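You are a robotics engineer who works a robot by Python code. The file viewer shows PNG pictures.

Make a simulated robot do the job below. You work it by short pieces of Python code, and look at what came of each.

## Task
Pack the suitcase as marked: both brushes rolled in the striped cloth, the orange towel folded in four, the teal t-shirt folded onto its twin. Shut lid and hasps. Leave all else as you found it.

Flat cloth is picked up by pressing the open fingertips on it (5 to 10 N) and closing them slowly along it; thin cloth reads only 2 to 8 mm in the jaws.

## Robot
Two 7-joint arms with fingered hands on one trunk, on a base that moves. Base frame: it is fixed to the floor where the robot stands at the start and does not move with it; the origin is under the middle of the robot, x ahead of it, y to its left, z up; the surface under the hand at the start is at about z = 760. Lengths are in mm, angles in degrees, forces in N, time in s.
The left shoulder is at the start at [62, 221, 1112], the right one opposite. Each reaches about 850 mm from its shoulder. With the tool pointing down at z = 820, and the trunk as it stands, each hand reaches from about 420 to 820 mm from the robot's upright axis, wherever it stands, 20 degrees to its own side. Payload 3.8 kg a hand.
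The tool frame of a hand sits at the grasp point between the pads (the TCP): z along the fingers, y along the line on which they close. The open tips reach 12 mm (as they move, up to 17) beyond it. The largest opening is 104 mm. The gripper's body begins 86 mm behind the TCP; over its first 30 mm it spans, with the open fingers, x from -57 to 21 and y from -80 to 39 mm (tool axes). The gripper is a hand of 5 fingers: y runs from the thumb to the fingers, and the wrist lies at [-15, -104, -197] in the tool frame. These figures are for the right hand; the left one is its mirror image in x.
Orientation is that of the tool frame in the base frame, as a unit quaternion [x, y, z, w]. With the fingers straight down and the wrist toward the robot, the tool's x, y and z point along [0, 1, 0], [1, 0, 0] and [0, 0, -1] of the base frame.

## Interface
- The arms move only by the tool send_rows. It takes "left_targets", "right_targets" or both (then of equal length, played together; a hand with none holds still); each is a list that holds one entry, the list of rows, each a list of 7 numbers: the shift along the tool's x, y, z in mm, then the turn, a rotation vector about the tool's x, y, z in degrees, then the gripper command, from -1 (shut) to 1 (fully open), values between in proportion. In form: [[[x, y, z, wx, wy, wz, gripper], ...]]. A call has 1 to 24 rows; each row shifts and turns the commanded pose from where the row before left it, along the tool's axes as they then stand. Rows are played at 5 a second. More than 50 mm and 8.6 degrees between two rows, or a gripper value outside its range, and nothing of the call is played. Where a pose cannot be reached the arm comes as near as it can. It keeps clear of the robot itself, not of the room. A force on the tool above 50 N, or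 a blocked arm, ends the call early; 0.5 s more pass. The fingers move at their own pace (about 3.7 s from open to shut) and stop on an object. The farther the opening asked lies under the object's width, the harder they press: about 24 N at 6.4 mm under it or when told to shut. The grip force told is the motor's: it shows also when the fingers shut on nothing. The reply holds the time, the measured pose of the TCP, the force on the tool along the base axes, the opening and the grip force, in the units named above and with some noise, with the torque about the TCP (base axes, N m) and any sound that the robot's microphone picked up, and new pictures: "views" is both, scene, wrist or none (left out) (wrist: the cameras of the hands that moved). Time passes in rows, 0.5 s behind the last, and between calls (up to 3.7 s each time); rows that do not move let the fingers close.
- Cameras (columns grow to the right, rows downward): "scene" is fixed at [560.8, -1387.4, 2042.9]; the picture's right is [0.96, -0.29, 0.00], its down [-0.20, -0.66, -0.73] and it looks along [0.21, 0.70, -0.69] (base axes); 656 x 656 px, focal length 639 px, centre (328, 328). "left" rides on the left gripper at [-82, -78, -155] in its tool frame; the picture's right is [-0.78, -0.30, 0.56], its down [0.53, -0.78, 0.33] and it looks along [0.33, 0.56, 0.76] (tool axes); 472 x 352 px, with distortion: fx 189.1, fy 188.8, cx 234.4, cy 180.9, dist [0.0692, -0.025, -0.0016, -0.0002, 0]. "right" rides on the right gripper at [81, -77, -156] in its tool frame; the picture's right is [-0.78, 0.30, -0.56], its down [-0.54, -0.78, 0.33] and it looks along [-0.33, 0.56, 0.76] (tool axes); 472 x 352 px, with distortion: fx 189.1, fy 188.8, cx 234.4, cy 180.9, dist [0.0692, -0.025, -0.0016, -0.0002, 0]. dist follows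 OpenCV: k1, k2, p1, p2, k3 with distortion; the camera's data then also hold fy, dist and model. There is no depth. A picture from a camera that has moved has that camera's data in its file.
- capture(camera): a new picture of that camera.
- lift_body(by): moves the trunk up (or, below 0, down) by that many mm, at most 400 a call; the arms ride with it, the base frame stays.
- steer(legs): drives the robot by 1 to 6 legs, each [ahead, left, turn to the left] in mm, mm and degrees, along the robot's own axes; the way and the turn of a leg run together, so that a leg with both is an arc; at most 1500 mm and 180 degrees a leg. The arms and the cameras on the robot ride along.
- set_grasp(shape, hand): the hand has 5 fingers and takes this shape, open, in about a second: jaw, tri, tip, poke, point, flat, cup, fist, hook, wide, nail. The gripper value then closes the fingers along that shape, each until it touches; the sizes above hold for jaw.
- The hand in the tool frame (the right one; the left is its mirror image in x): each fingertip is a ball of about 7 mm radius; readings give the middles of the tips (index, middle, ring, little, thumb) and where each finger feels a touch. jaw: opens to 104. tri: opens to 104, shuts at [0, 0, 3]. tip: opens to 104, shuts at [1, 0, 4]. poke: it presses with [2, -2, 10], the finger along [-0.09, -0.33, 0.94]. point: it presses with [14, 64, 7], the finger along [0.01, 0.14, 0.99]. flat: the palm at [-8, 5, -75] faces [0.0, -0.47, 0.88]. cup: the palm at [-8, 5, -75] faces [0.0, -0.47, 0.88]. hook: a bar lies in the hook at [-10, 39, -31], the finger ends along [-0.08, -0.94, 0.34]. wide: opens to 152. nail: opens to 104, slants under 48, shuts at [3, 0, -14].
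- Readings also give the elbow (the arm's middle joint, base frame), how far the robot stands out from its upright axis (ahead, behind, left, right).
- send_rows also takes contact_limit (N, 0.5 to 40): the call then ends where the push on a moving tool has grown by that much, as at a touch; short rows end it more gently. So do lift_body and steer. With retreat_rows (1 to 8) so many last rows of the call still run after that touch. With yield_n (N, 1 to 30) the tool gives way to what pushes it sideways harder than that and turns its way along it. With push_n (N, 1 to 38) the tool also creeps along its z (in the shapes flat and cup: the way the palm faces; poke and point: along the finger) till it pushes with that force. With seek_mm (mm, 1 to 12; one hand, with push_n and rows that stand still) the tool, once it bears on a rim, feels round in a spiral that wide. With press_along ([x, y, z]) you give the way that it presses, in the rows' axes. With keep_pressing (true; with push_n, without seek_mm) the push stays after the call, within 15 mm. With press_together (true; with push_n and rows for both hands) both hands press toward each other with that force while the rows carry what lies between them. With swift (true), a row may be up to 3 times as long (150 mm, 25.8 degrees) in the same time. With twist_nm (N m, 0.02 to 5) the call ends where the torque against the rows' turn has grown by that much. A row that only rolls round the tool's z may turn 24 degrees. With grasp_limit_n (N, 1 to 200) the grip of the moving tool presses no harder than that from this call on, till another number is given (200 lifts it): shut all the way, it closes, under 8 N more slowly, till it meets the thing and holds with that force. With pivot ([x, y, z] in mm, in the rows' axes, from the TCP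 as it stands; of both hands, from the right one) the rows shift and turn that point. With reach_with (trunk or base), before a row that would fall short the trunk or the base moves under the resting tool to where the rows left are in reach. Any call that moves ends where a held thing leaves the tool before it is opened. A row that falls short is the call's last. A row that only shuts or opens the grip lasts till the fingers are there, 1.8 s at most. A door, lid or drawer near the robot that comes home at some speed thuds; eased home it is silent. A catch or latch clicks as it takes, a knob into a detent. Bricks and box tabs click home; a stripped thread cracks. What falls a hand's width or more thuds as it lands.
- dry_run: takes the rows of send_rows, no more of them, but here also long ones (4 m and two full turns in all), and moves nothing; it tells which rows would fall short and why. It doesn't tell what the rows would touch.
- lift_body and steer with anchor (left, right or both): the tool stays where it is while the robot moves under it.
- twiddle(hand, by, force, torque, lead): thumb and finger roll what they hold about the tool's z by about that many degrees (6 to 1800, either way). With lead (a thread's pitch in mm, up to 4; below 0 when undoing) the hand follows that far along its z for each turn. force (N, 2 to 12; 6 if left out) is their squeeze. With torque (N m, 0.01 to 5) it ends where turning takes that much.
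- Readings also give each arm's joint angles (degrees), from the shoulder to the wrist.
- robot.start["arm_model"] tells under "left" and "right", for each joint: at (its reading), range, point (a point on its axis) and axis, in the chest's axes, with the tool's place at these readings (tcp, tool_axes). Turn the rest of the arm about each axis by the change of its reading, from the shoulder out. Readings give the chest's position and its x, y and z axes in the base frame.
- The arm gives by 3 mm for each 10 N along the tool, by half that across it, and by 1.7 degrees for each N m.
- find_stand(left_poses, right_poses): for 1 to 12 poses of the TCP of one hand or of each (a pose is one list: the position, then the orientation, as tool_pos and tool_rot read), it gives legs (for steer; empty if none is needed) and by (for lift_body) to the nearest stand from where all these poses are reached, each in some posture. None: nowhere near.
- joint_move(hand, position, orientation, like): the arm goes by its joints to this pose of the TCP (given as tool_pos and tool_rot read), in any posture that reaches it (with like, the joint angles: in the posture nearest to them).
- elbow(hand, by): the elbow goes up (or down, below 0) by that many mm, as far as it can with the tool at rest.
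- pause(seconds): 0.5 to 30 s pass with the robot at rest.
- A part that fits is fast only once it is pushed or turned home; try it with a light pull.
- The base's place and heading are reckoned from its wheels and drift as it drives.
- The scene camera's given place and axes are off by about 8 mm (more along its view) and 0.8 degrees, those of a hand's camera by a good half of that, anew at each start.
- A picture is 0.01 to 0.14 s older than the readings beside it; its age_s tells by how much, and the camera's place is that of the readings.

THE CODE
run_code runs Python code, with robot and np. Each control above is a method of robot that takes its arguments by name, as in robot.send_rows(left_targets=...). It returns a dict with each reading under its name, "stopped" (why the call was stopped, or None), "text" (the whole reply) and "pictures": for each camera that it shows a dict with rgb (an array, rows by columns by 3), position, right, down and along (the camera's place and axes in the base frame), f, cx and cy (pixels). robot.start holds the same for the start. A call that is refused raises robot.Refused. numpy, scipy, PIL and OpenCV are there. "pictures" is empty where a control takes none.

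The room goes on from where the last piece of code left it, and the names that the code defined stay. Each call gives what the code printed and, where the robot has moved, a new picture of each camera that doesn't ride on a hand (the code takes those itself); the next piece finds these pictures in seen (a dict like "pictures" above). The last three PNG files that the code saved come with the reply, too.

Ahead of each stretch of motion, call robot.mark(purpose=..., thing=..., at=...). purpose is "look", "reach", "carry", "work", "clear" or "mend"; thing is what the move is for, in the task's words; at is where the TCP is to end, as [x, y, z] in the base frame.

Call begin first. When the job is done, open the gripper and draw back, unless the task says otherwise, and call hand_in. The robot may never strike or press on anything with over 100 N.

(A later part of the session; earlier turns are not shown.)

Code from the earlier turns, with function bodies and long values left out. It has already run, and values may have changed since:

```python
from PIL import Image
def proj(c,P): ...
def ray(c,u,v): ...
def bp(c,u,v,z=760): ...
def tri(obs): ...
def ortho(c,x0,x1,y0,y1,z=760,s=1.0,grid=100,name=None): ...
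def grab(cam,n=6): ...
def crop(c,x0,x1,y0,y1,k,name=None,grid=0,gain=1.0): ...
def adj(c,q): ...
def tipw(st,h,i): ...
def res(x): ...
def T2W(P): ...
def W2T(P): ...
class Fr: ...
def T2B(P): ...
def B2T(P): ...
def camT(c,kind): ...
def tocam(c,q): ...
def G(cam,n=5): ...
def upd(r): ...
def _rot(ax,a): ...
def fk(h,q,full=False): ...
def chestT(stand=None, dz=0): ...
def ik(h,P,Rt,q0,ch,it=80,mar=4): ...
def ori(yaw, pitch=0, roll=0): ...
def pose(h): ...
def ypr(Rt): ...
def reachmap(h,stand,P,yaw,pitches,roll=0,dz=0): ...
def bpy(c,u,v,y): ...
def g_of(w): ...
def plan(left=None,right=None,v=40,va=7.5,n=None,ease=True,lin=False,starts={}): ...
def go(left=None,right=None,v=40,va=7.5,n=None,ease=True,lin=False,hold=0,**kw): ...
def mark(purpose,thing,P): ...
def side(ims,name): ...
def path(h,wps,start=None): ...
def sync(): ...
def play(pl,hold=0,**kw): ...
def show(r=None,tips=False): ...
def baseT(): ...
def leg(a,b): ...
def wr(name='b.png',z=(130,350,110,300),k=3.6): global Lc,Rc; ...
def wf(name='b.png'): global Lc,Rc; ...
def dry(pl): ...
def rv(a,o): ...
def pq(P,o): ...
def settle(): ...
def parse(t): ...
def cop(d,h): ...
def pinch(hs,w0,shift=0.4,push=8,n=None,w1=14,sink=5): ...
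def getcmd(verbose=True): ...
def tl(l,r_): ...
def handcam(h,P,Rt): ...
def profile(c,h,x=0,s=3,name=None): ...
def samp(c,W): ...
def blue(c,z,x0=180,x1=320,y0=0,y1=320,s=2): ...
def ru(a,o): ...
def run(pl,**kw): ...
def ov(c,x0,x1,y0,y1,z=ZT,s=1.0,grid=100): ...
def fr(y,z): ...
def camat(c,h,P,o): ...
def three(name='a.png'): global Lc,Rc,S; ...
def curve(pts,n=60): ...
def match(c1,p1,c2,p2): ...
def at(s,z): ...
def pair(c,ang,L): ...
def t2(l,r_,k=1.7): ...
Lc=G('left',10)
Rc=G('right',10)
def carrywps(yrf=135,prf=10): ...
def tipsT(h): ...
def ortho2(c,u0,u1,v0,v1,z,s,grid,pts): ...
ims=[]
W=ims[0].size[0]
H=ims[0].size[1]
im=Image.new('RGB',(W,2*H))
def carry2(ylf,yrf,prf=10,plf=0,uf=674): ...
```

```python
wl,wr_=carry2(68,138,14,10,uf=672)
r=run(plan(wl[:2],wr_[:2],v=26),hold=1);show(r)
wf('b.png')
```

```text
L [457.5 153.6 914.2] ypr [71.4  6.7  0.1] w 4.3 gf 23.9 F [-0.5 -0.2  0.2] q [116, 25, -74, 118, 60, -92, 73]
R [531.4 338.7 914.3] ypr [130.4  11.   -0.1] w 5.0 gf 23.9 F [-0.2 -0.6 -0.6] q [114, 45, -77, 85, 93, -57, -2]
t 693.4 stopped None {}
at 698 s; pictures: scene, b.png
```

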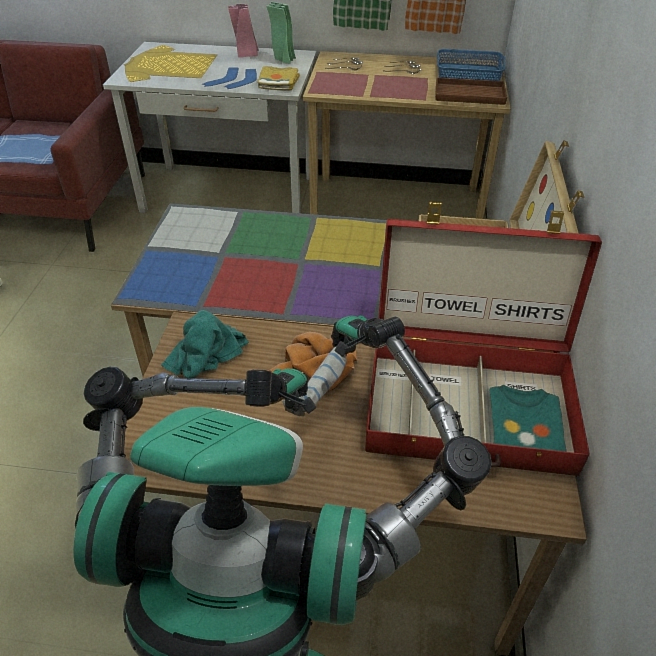

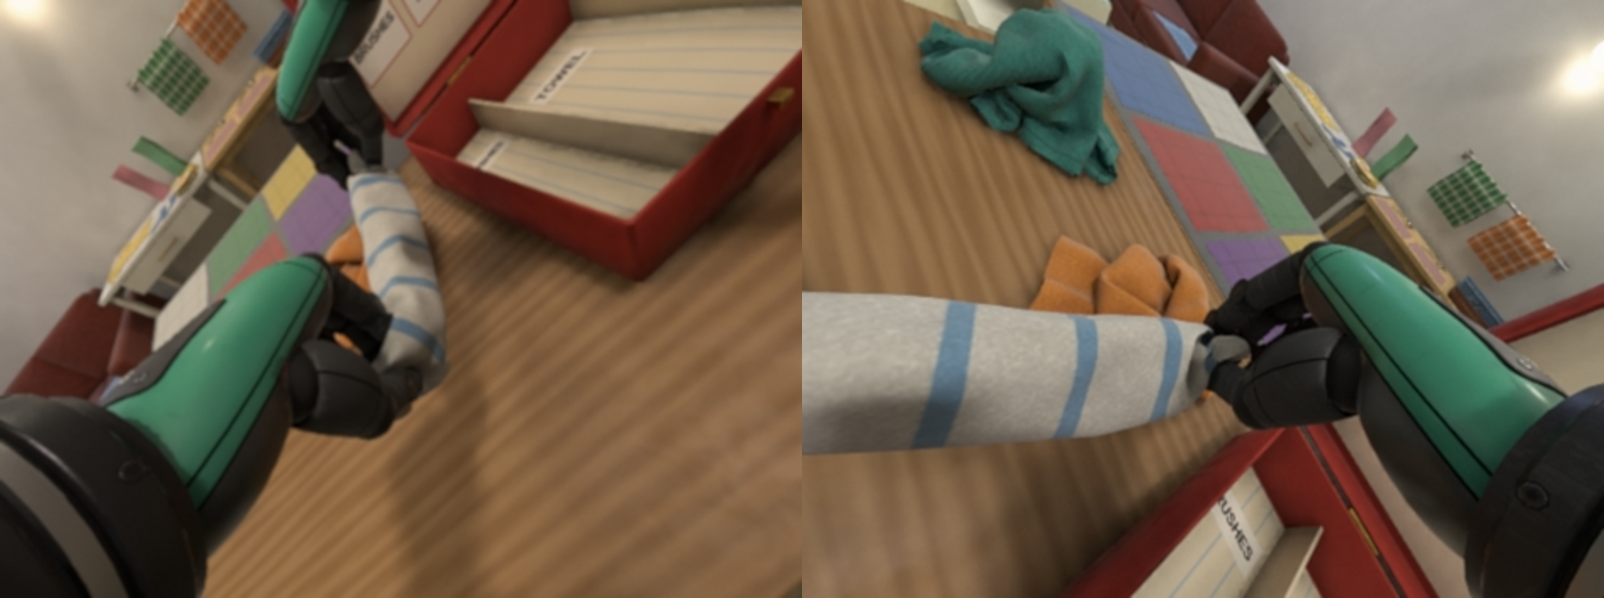

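```python
wl=[];wr_=[]
for c,ang,L in[((590,296,935),84,199),((674,320,915),90,199)]:
    a,b=pair(c,ang,L);wl.append((a,(68,10),0));wr_.append((b,(138,14),0))
r=play(plan(wl,wr_,v=26),hold=1);show(r)
wf('b.png');S=G('scene');crop(S,300,480,300,480,5,'a.png')
```

```text
!! off by left [-0.3  1.9 -1.7]
L [673.7 222.4 913.3] ypr [68.4  9.7  0. ] w 4.3 gf 23.7 F [-0.6 -0.6  0.2] q [124, -16, -86, 64, 60, -74, 65]
R [672.5 420.  914.5] ypr [137.8  13.7   0.1] w 5.0 gf 24.2 F [-0.2 -1.   0. ] q [113, 31, -66, 32, 109, -72, -52]
t 704.7 stopped None {}
at 705 s; pictures: scene, b.png, a.png
```

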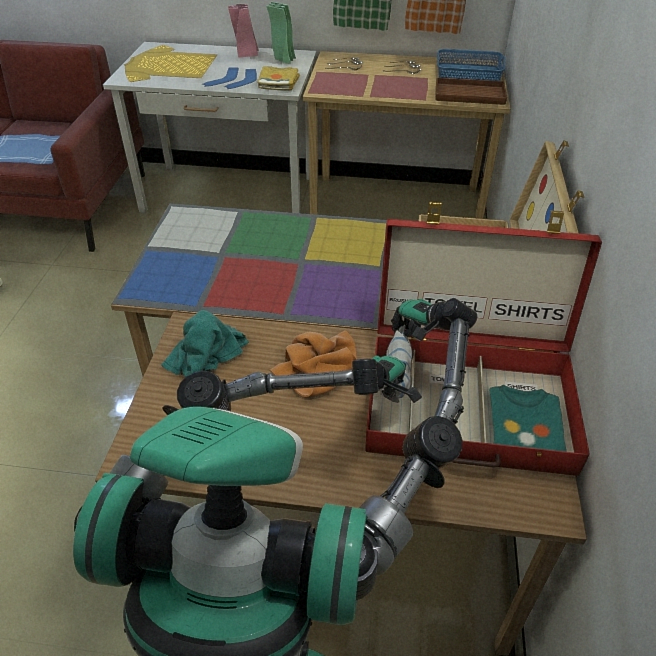

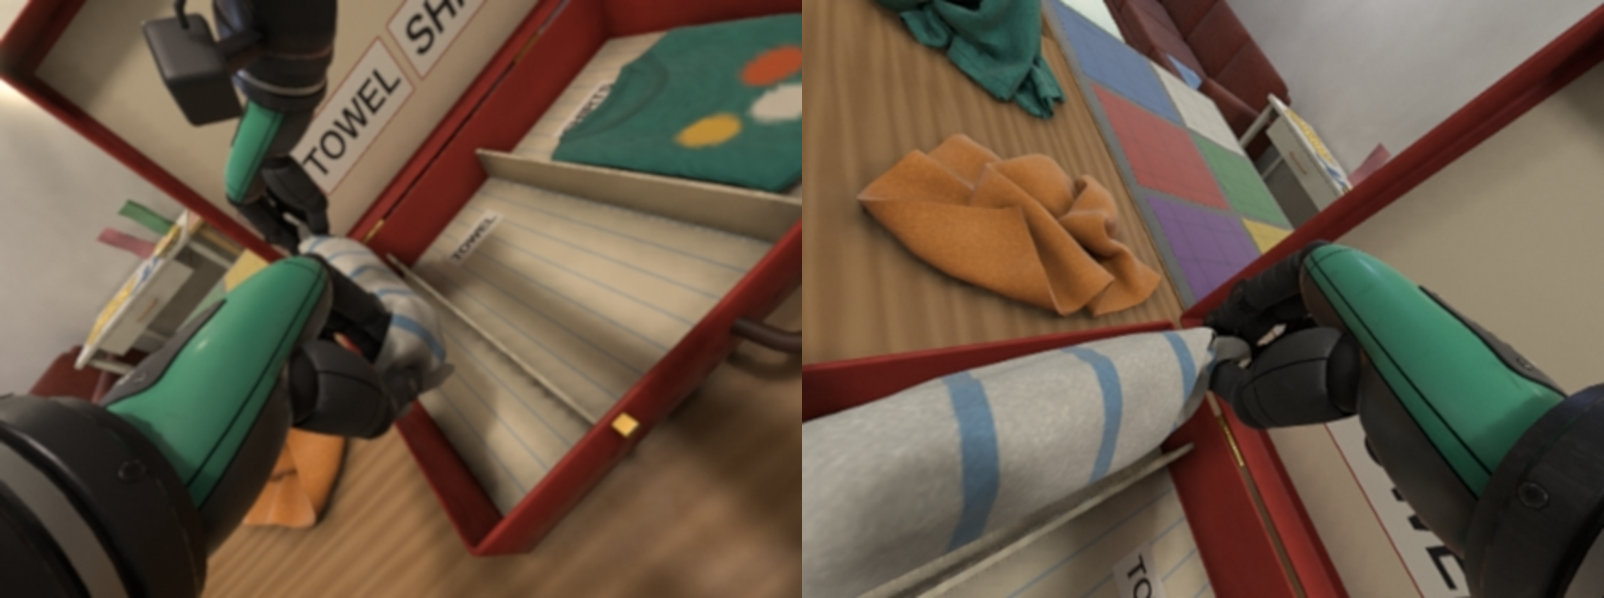

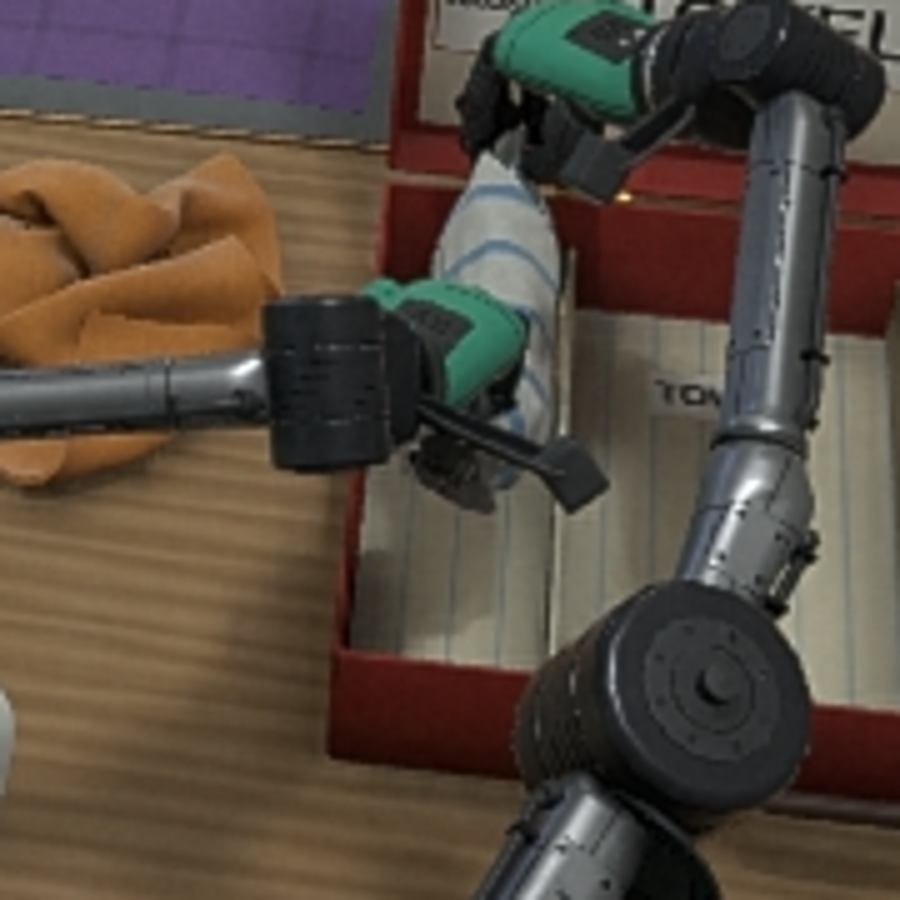

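```python
side([ortho(Lc,590,800,130,520,z=846,s=2.1,grid=20),ortho(Lc,590,800,130,520,z=814,s=2.1,grid=20),ortho(Rc,590,800,130,520,z=846,s=2.1,grid=20),ortho(Rc,590,800,130,520,z=814,s=2.1,grid=20)],'c.png')
print(tipsT('left'),tipsT('right'))
```

```text
[[680.6 232.8 910.8]
 [665.2 233.7 911.6]
 [649.2 237.4 912.3]
 [635.  241.8 926. ]
 [672.6 219.2 911.2]] [[658.8 423.  912.7]
 [673.4 433.9 913.3]
 [687.  443.7 914.7]
 [698.5 453.9 928.4]
 [674.  417.5 912.8]]
at 705 s; pictures: c.png
```

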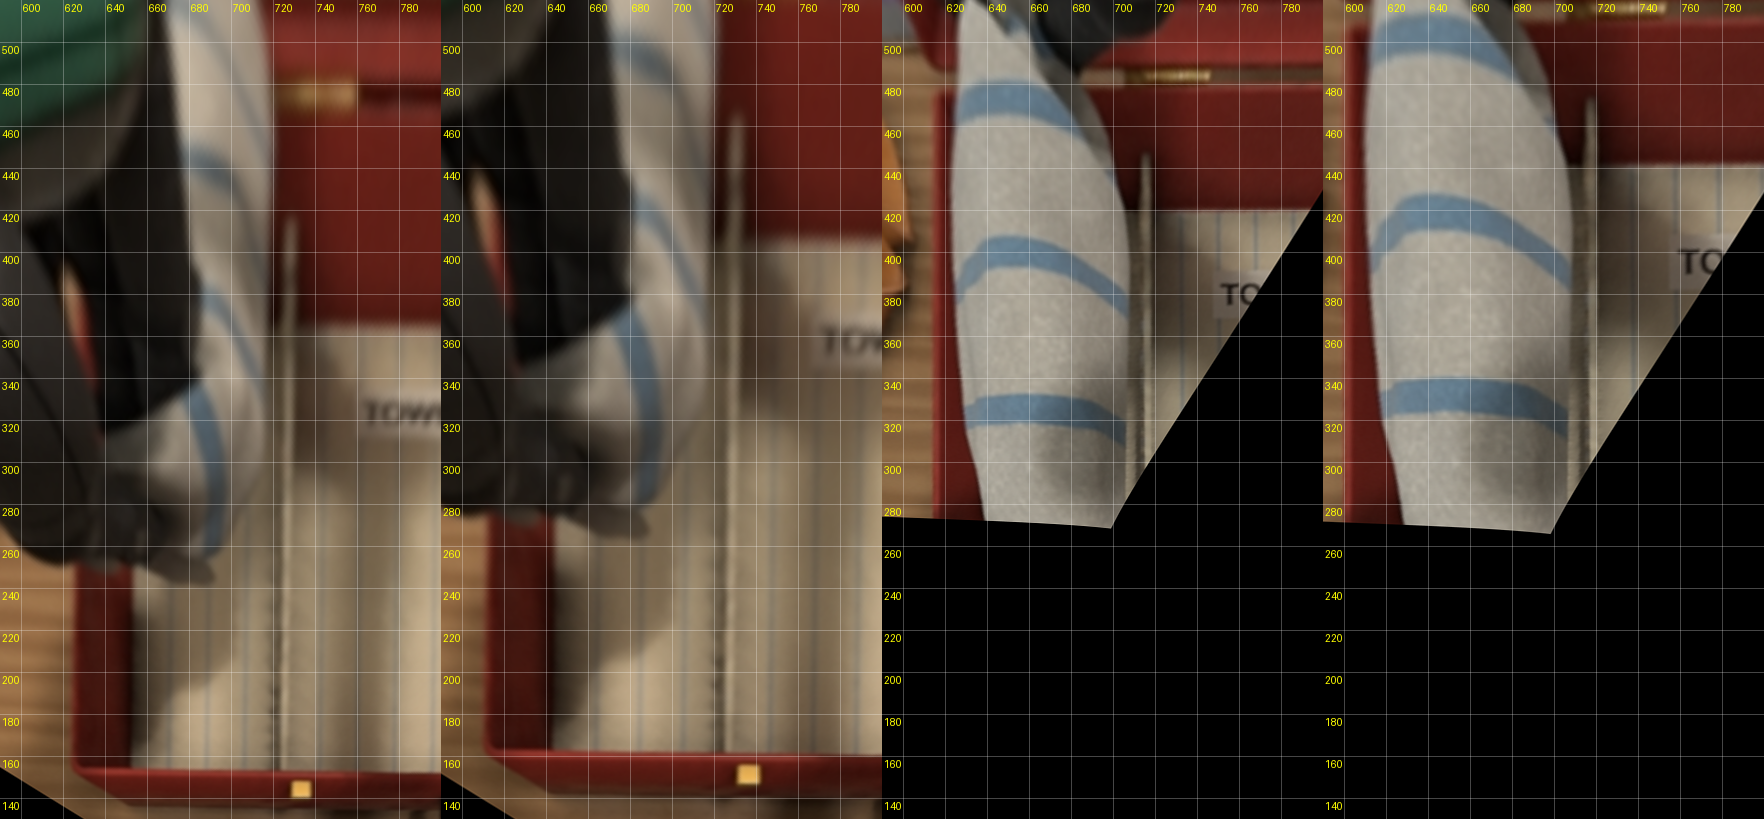

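```python
pl=plan(left=[((677,217,870),(57,8),0),((674,216,808),(55,8),0)],right=[((671,414,870),(136,12),0),((667,410,808),(135,12),0)],v=15)
print(dry(pl))
r=play(pl,contact_limit=5);show(r)
wf('b.png');S=G('scene');crop(S,300,480,300,480,5,'a.png')
```

```text
every row is in reach
L [673.  217.1 806.4] ypr [54.9  7.9  0.2] w 4.3 gf 24.2 F [-0.5 -0.3  0.3] q [113, -10, -92, 71, 56, -61, 59]
R [666.6 410.5 807. ] ypr [134.8  11.8  -0. ] w 3.4 gf 24.0 F [ 0.  -0.8 -0.2] q [101, 39, -69, 50, 107, -59, -46]
t 709.7 stopped None {}
at 710 s; pictures: scene, b.png, a.png
```

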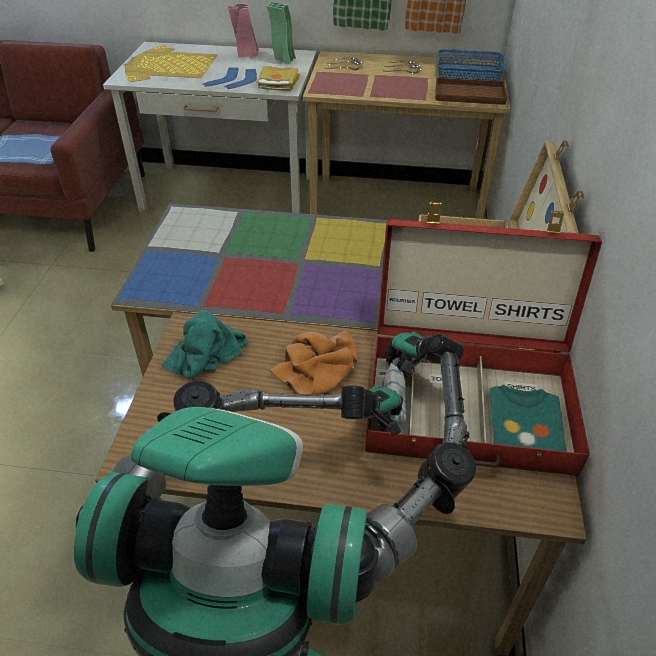

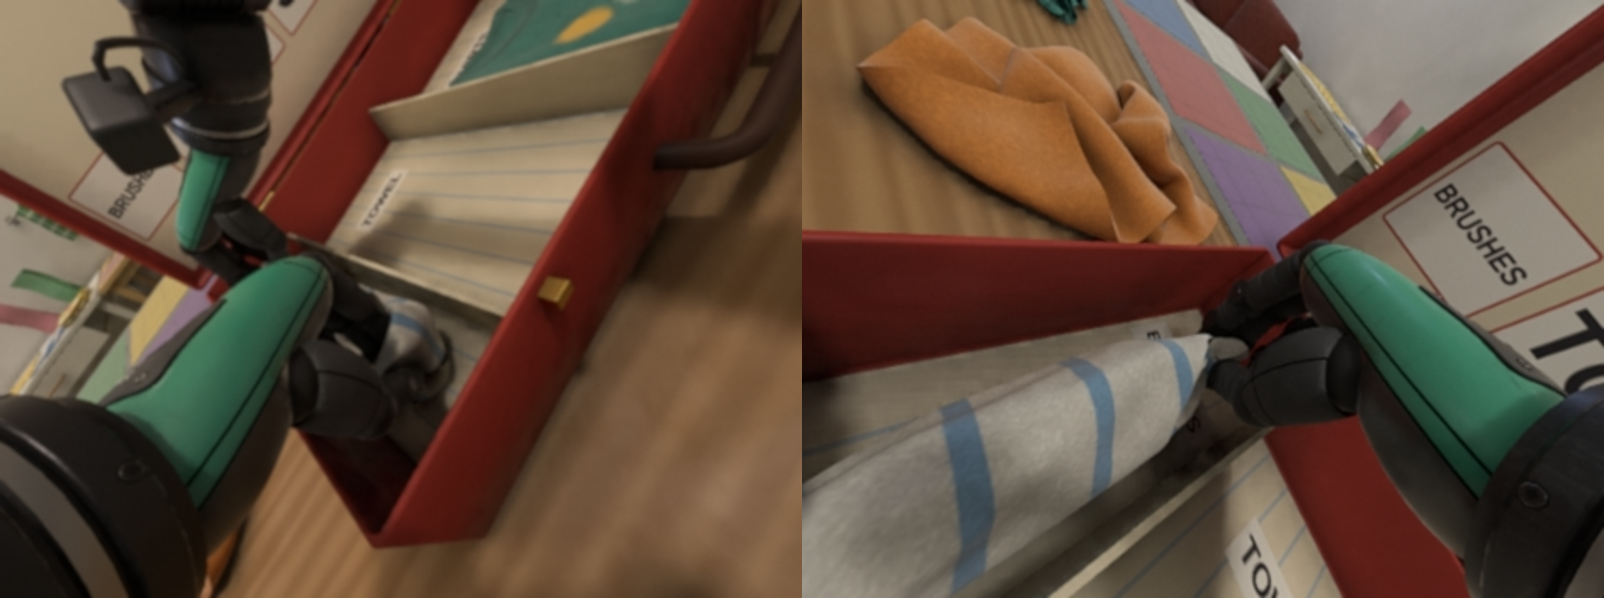

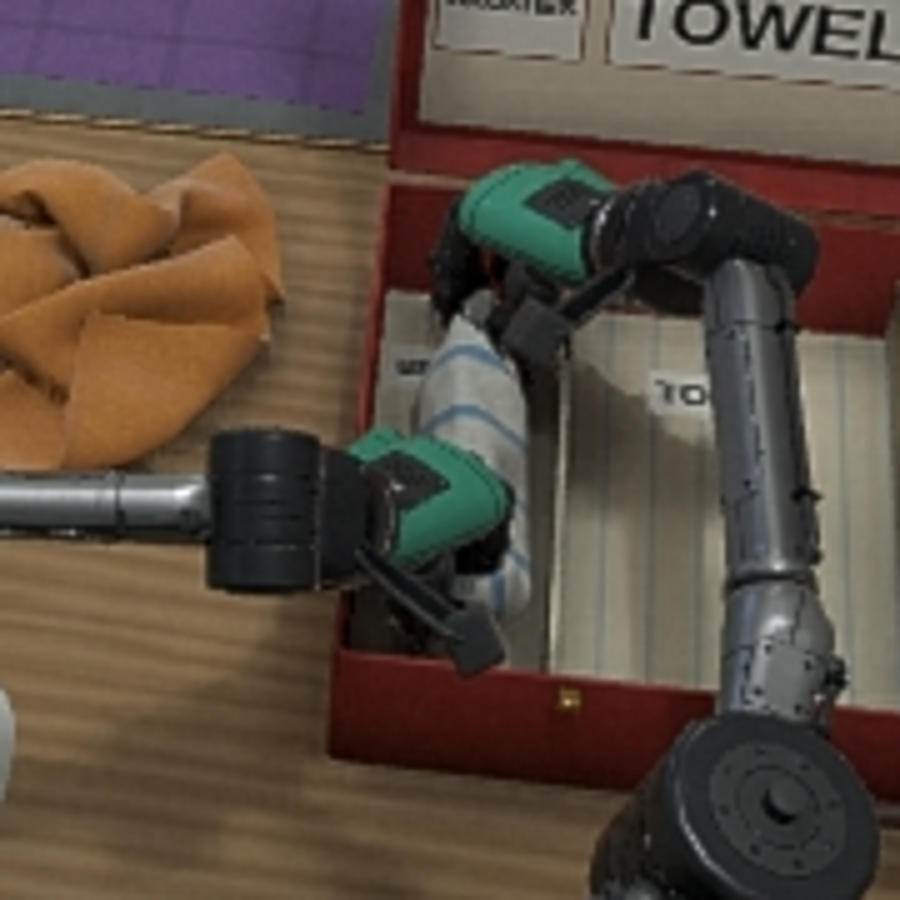

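```python
r=go(left=[((669,217,795),(55,7),0)],right=[((661,409,795),(133,12),0)],n=3,ease=False,contact_limit=4);show(r)
mark('clear','rolled striped cloth',(664,409,880))
r=go(left=[(None,None,24)],right=[(None,None,24)],n=1,hold=2,contact_limit=6);show(r)
wf('b.png');S=G('scene');crop(S,300,480,300,480,5,'a.png')
```

```text
L [667.9 218.4 793.5] ypr [55.   7.1  0.1] w 4.3 gf 23.8 F [-0.2 -0.3  0.6] q [112, -10, -92, 71, 56, -61, 58]
R [661.2 409.3 794.4] ypr [133.2  11.8   0. ] w 3.4 gf 23.9 F [-0.1 -0.7  0. ] q [99, 40, -69, 53, 106, -56, -43]
t 710.8 stopped None {}
L [667.9 218.4 793.6] ypr [55.   7.1  0.1] w 22.6 gf 6.1 F [-0.3 -0.5  0.7] q [112, -10, -92, 71, 56, -61, 58]
R [660.9 409.3 794.5] ypr [133.2  11.8   0. ] w 25.1 gf 0.1 F [-0.1 -0.4  0.2] q [99, 40, -69, 53, 106, -56, -43]
t 712.7 stopped None {'left_mean force': [-0.45, -0.36, 0.62], 'right_mean force': [-0.31, -0.35, 0.19]}
at 713 s; pictures: scene, b.png, a.png
```

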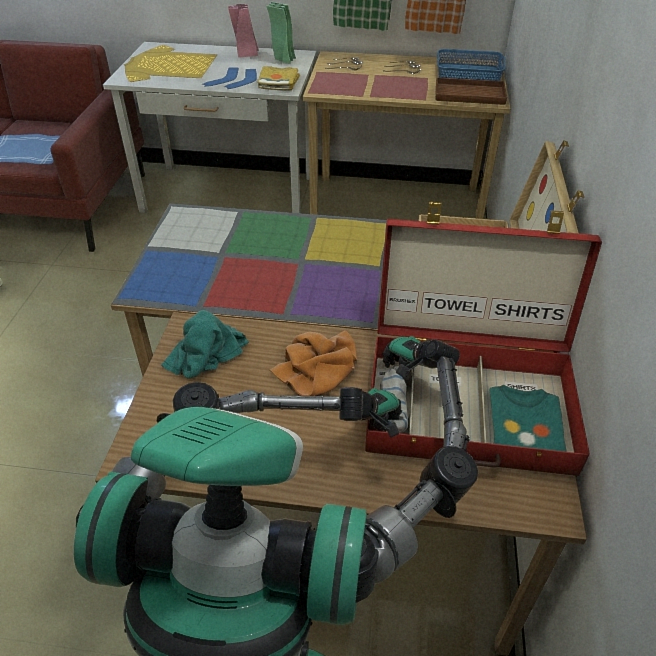

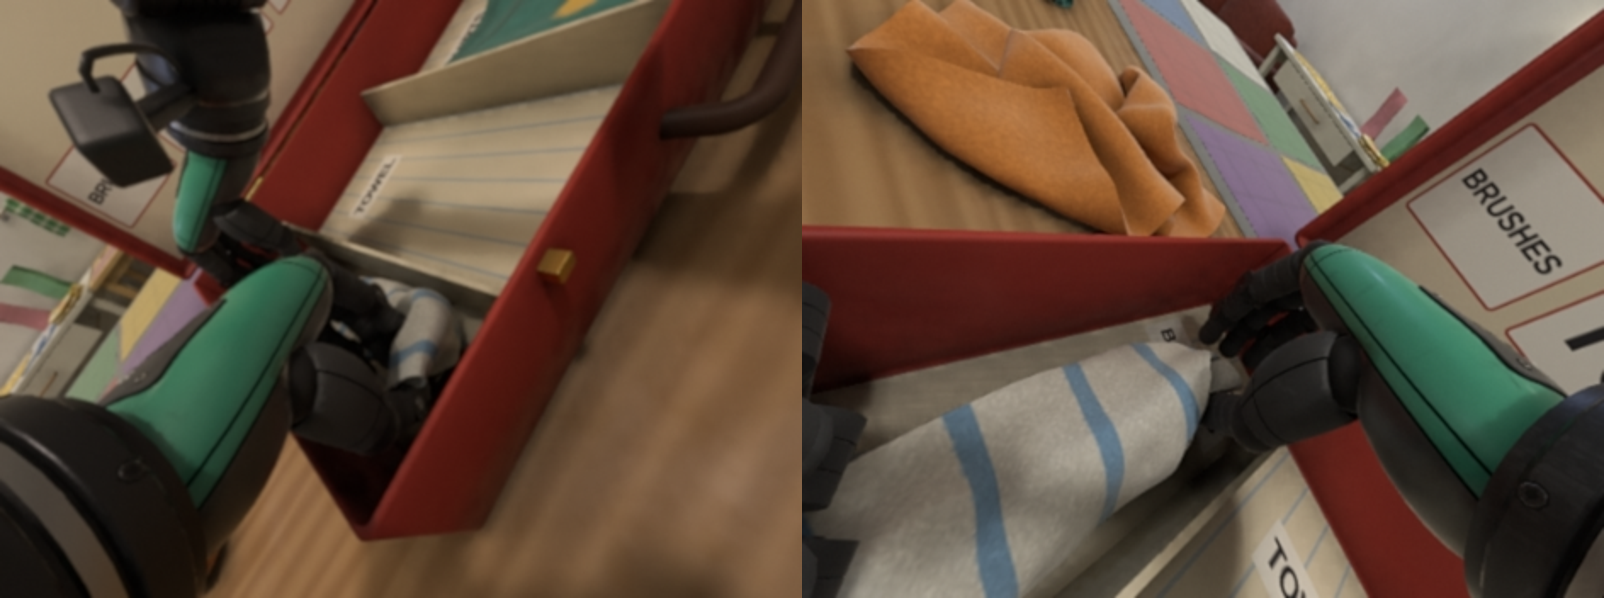

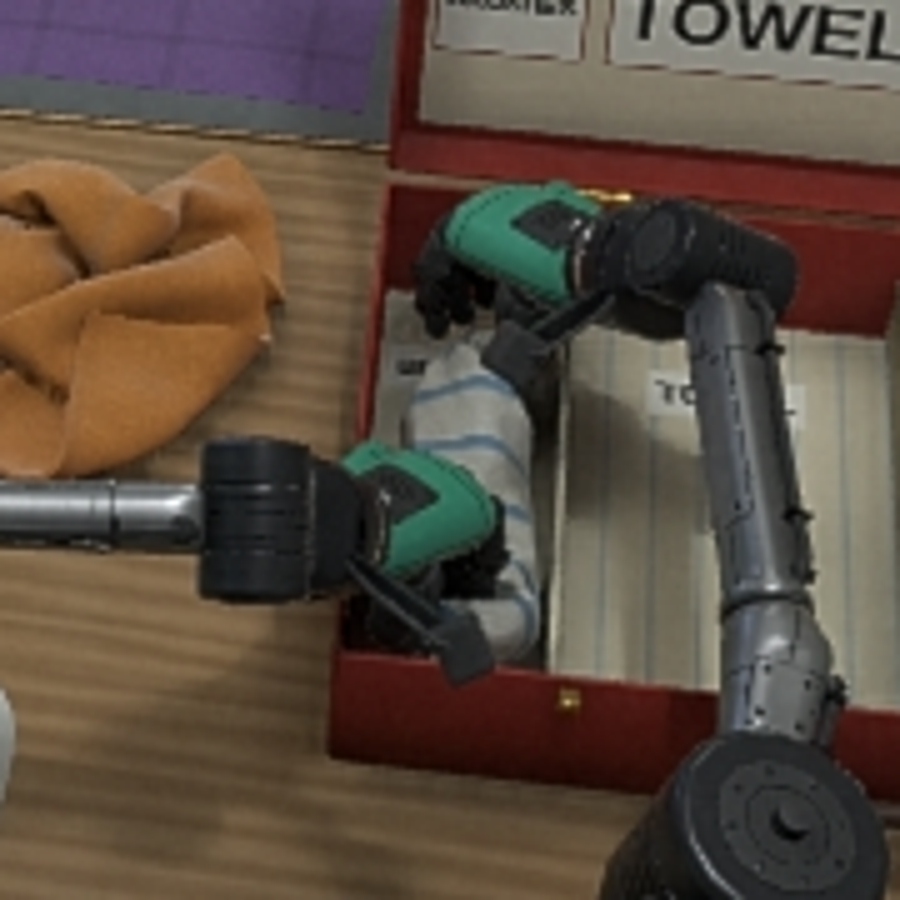

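```python
r=go(left=[((668,218,825),(55,7),34),((660,214,900),(52,7),44)],right=[((662,410,825),(133,12),32),((660,400,905),(133,12),44)],v=16,ease=False);show(r)
wf('b.png');S=G('scene');crop(S,300,480,300,480,5,'a.png')
```

```text
L [659.  214.9 899.5] ypr [52.2  6.8  0.2] w 41.9 gf 0.1 F [-0.1 -0.6  1. ] q [124, -8, -88, 71, 70, -64, 50]
R [659.  400.3 905. ] ypr [133.   11.6  -0.3] w 43.7 gf 0.0 F [-0.4 -0.8  0. ] q [111, 40, -71, 54, 106, -65, -36]
t 714.7 stopped None {}
at 715 s; pictures: scene, b.png, a.png
```

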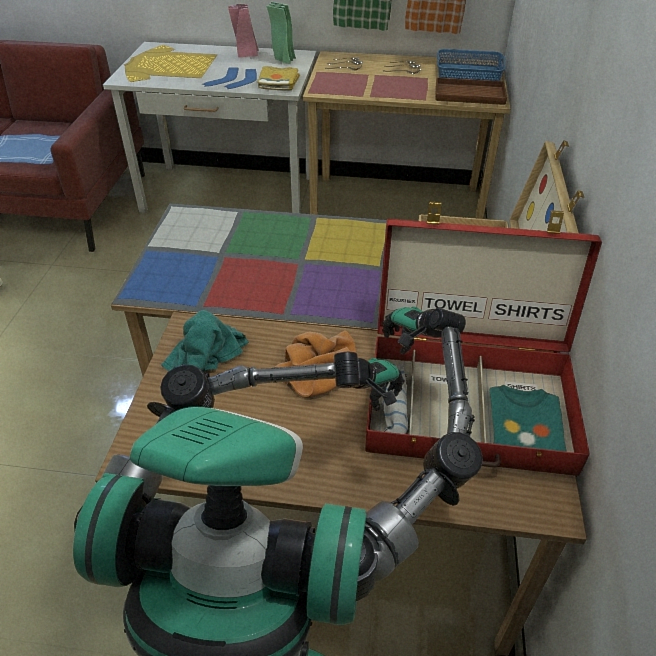

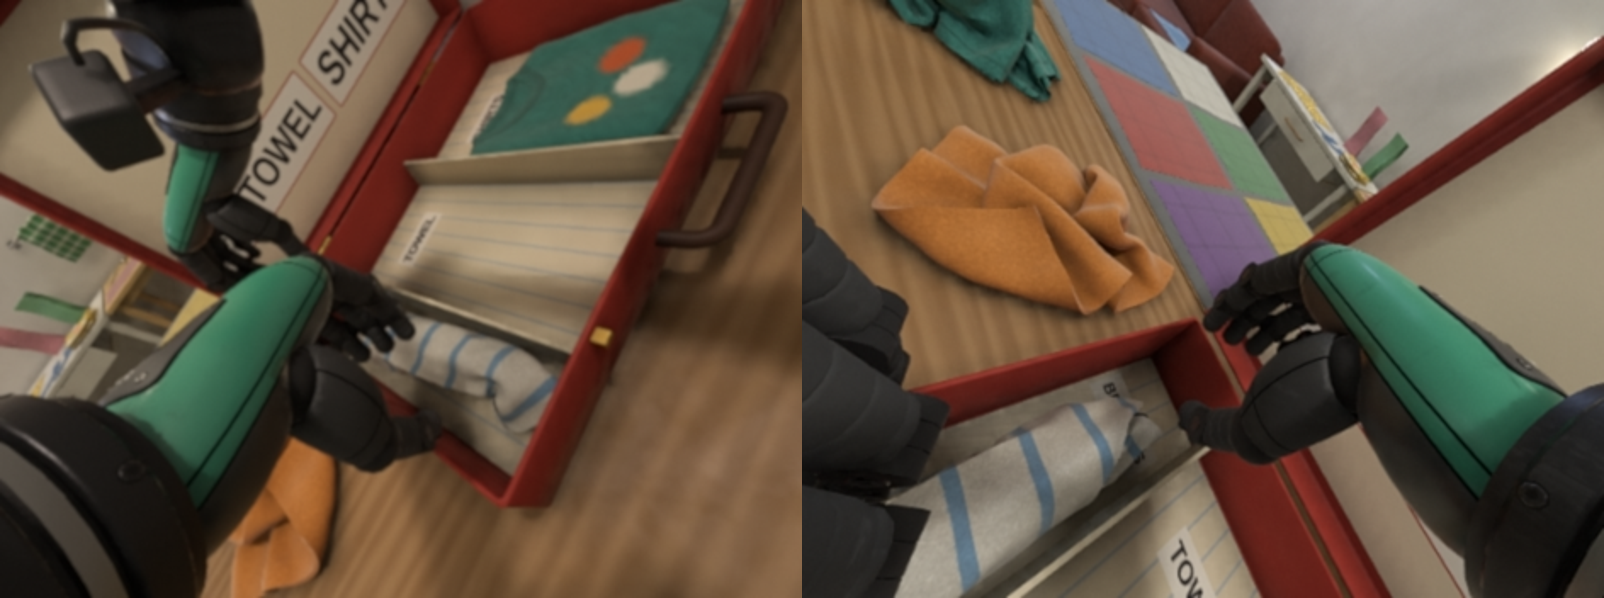

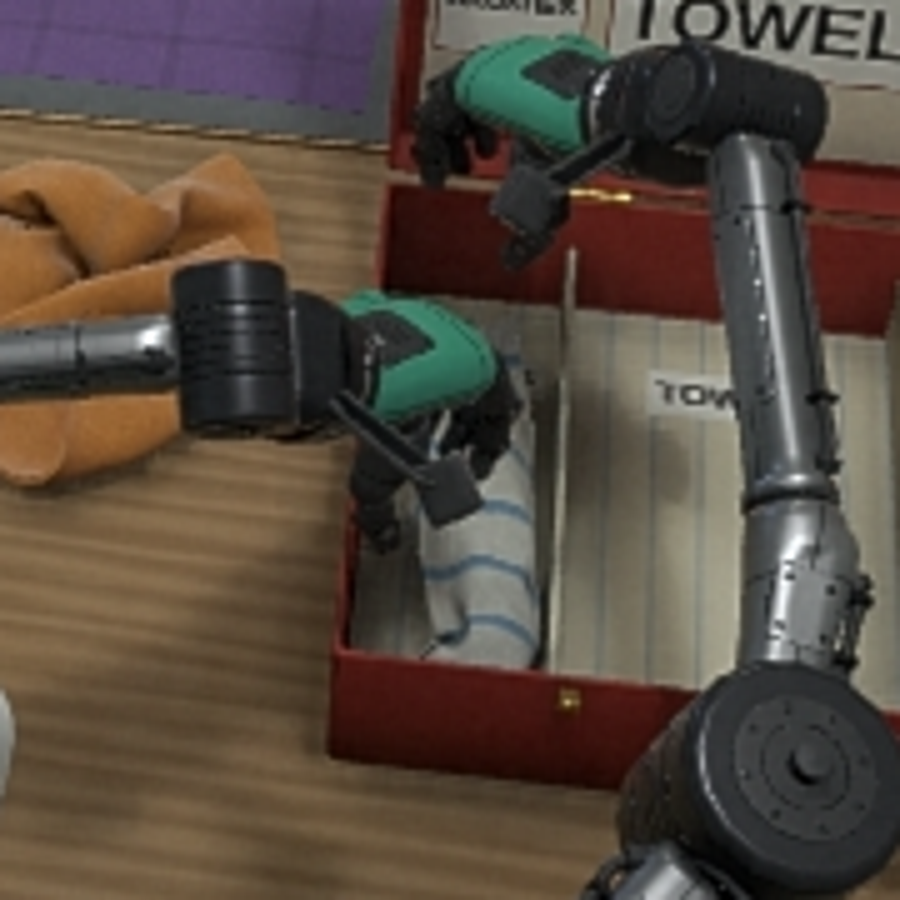

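```python
R0=Rc;L0=Lc
crop(Rc,30,230,60,200,8,'c.png',grid=20,gain=1.15)
```

```text
at 715 s; pictures: c.png
```

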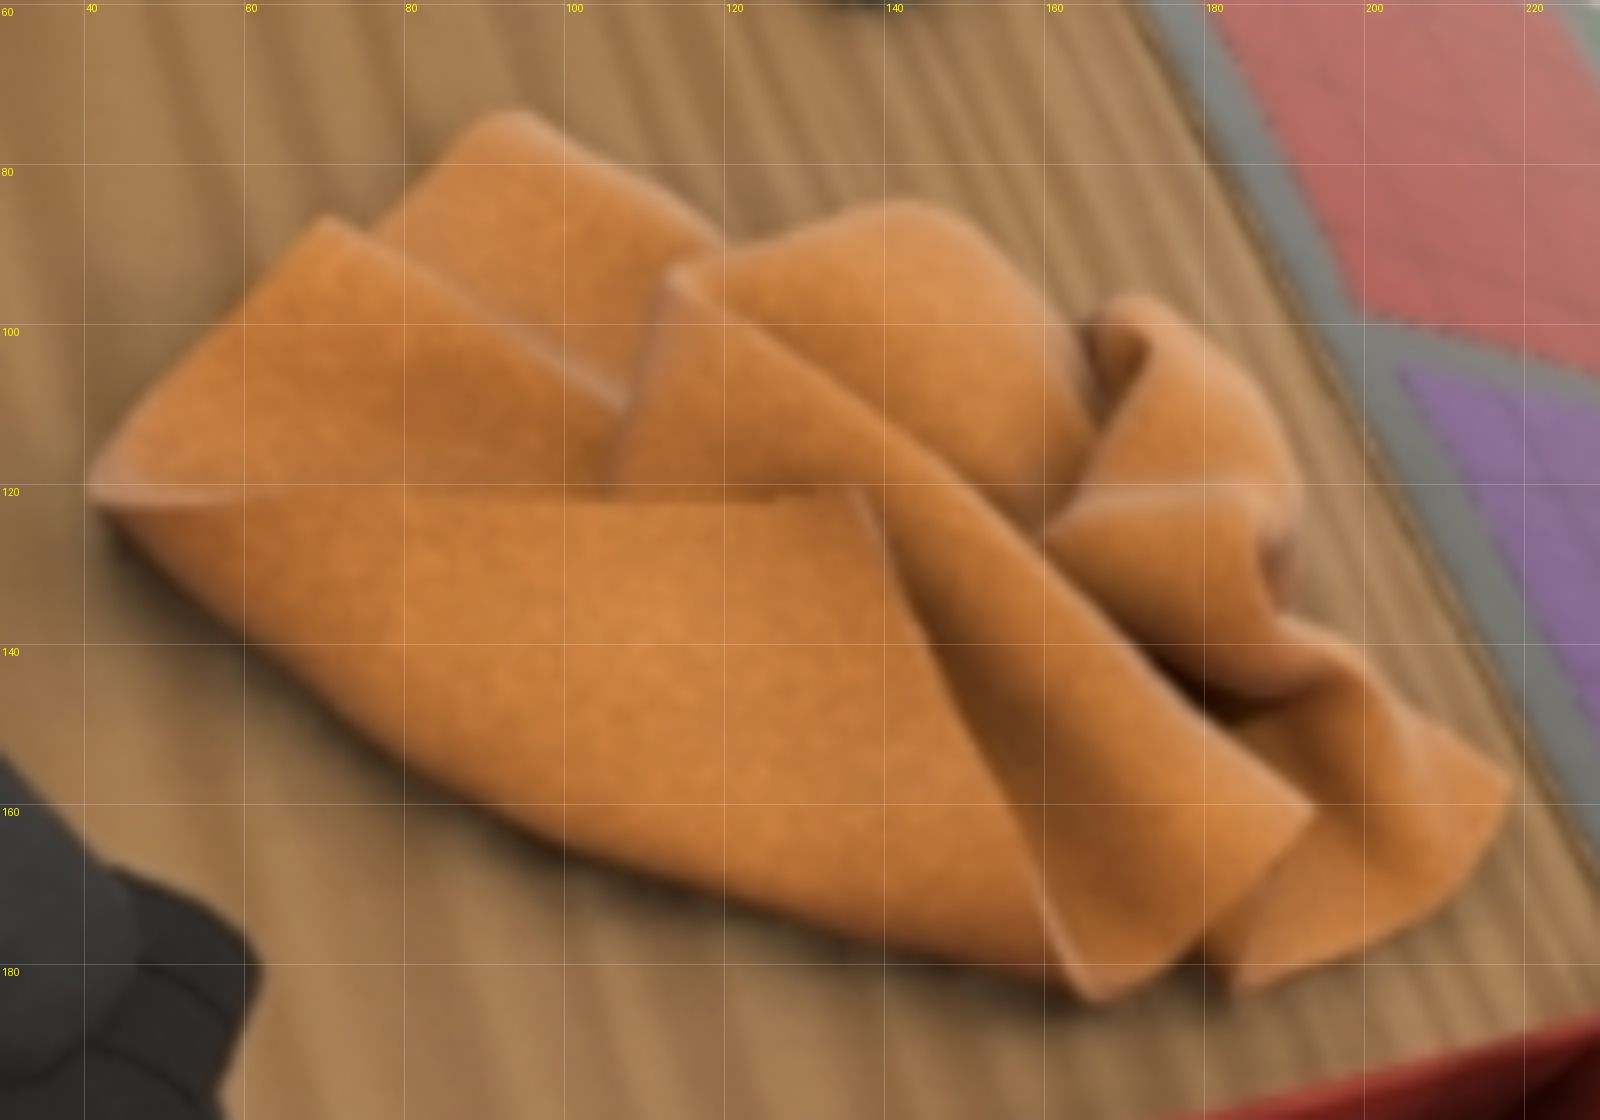

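```python
mark('reach','orange towel (two corners)',(335,385,860))
pl=plan(left=[((500,240,915),(52,5),44),((325,345,870),(55,0),44)],right=[((620,385,915),(135,8),50),((555,350,905),(140,4),60)],v=38)
r=run(pl,hold=1);show(r)
wf('b.png');S=G('scene');crop(S,250,390,300,420,8,'a.png',grid=10)
```

```text
L [323.7 345.9 869.9] ypr [55.1 -0.2  0.1] w 41.9 gf 0.2 F [-0.3 -0.6  0.6] q [116, 36, -84, 81, 84, -64, 14]
R [553.6 350.4 904.4] ypr [140.    3.5   0. ] w 58.6 gf 0.1 F [-0.2 -0.3  0. ] q [113, 38, -74, 69, 100, -69, -22]
t 717.4 stopped None {}
at 717 s; pictures: scene, b.png, a.png
```

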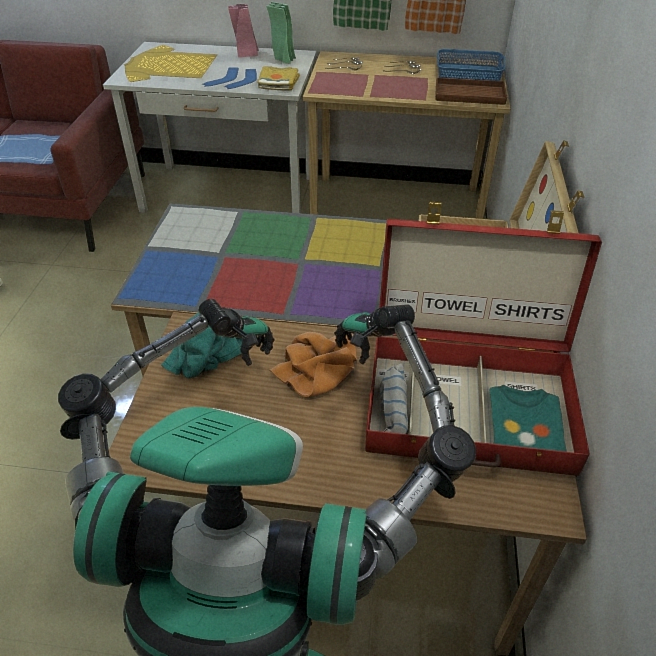

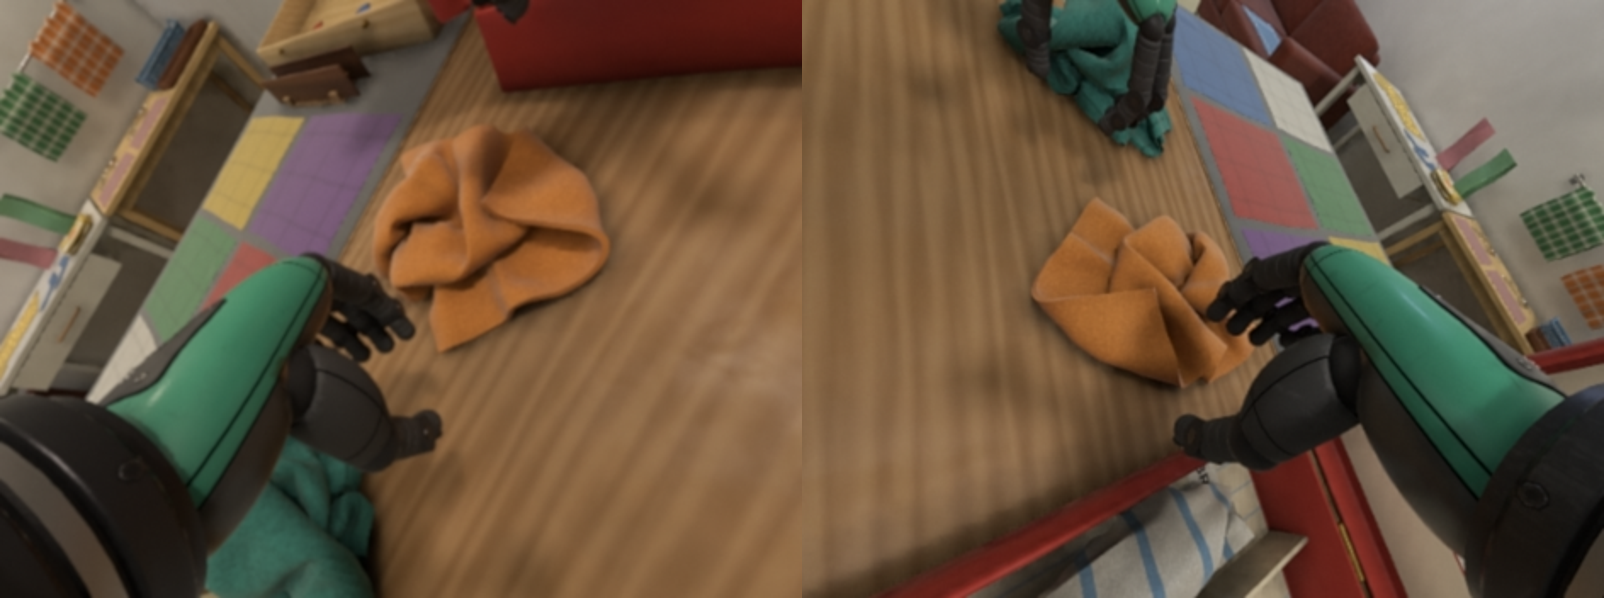

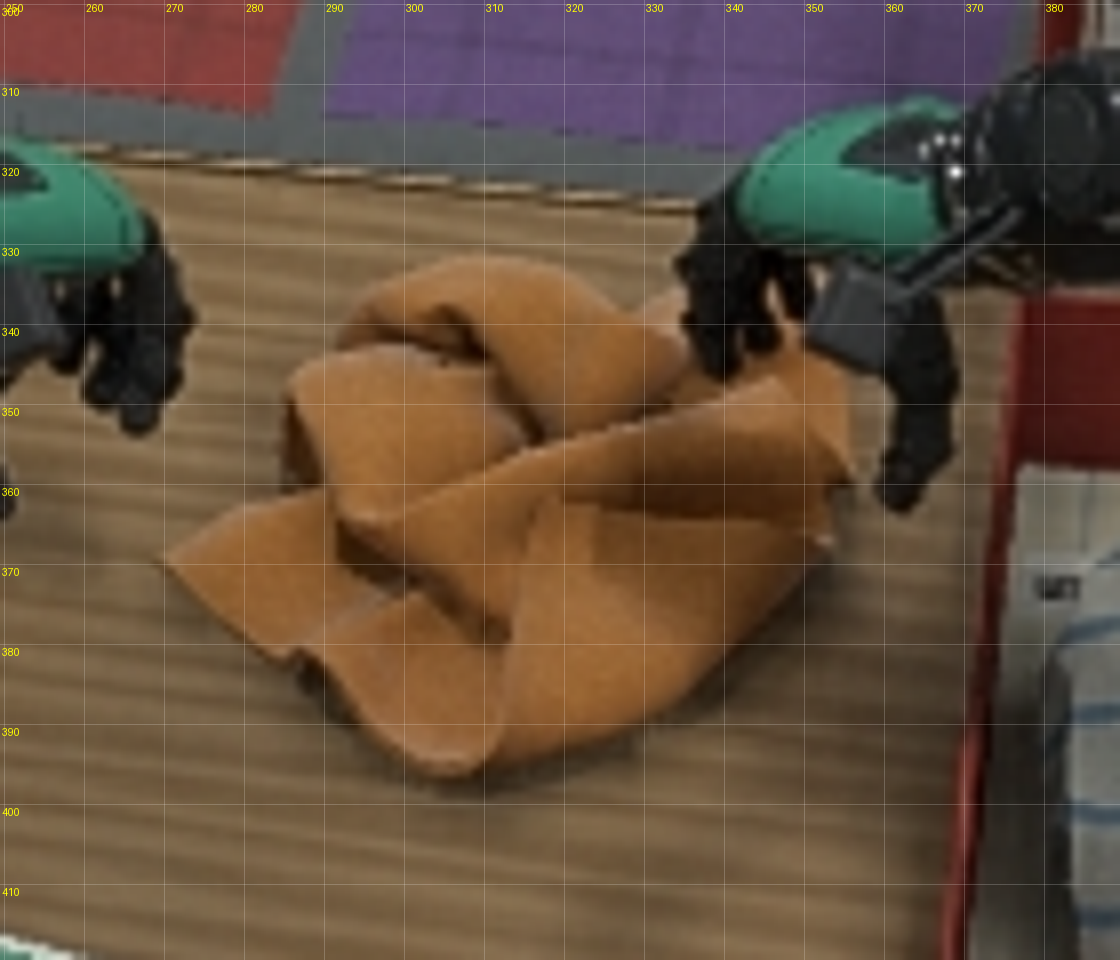

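```python
side([crop(Lc,210,370,60,220,5.5,grid=10,gain=1.15),crop(Rc,125,285,95,255,5.5,grid=10,gain=1.15)],'c.png')
```

```text
at 717 s; pictures: c.png
```

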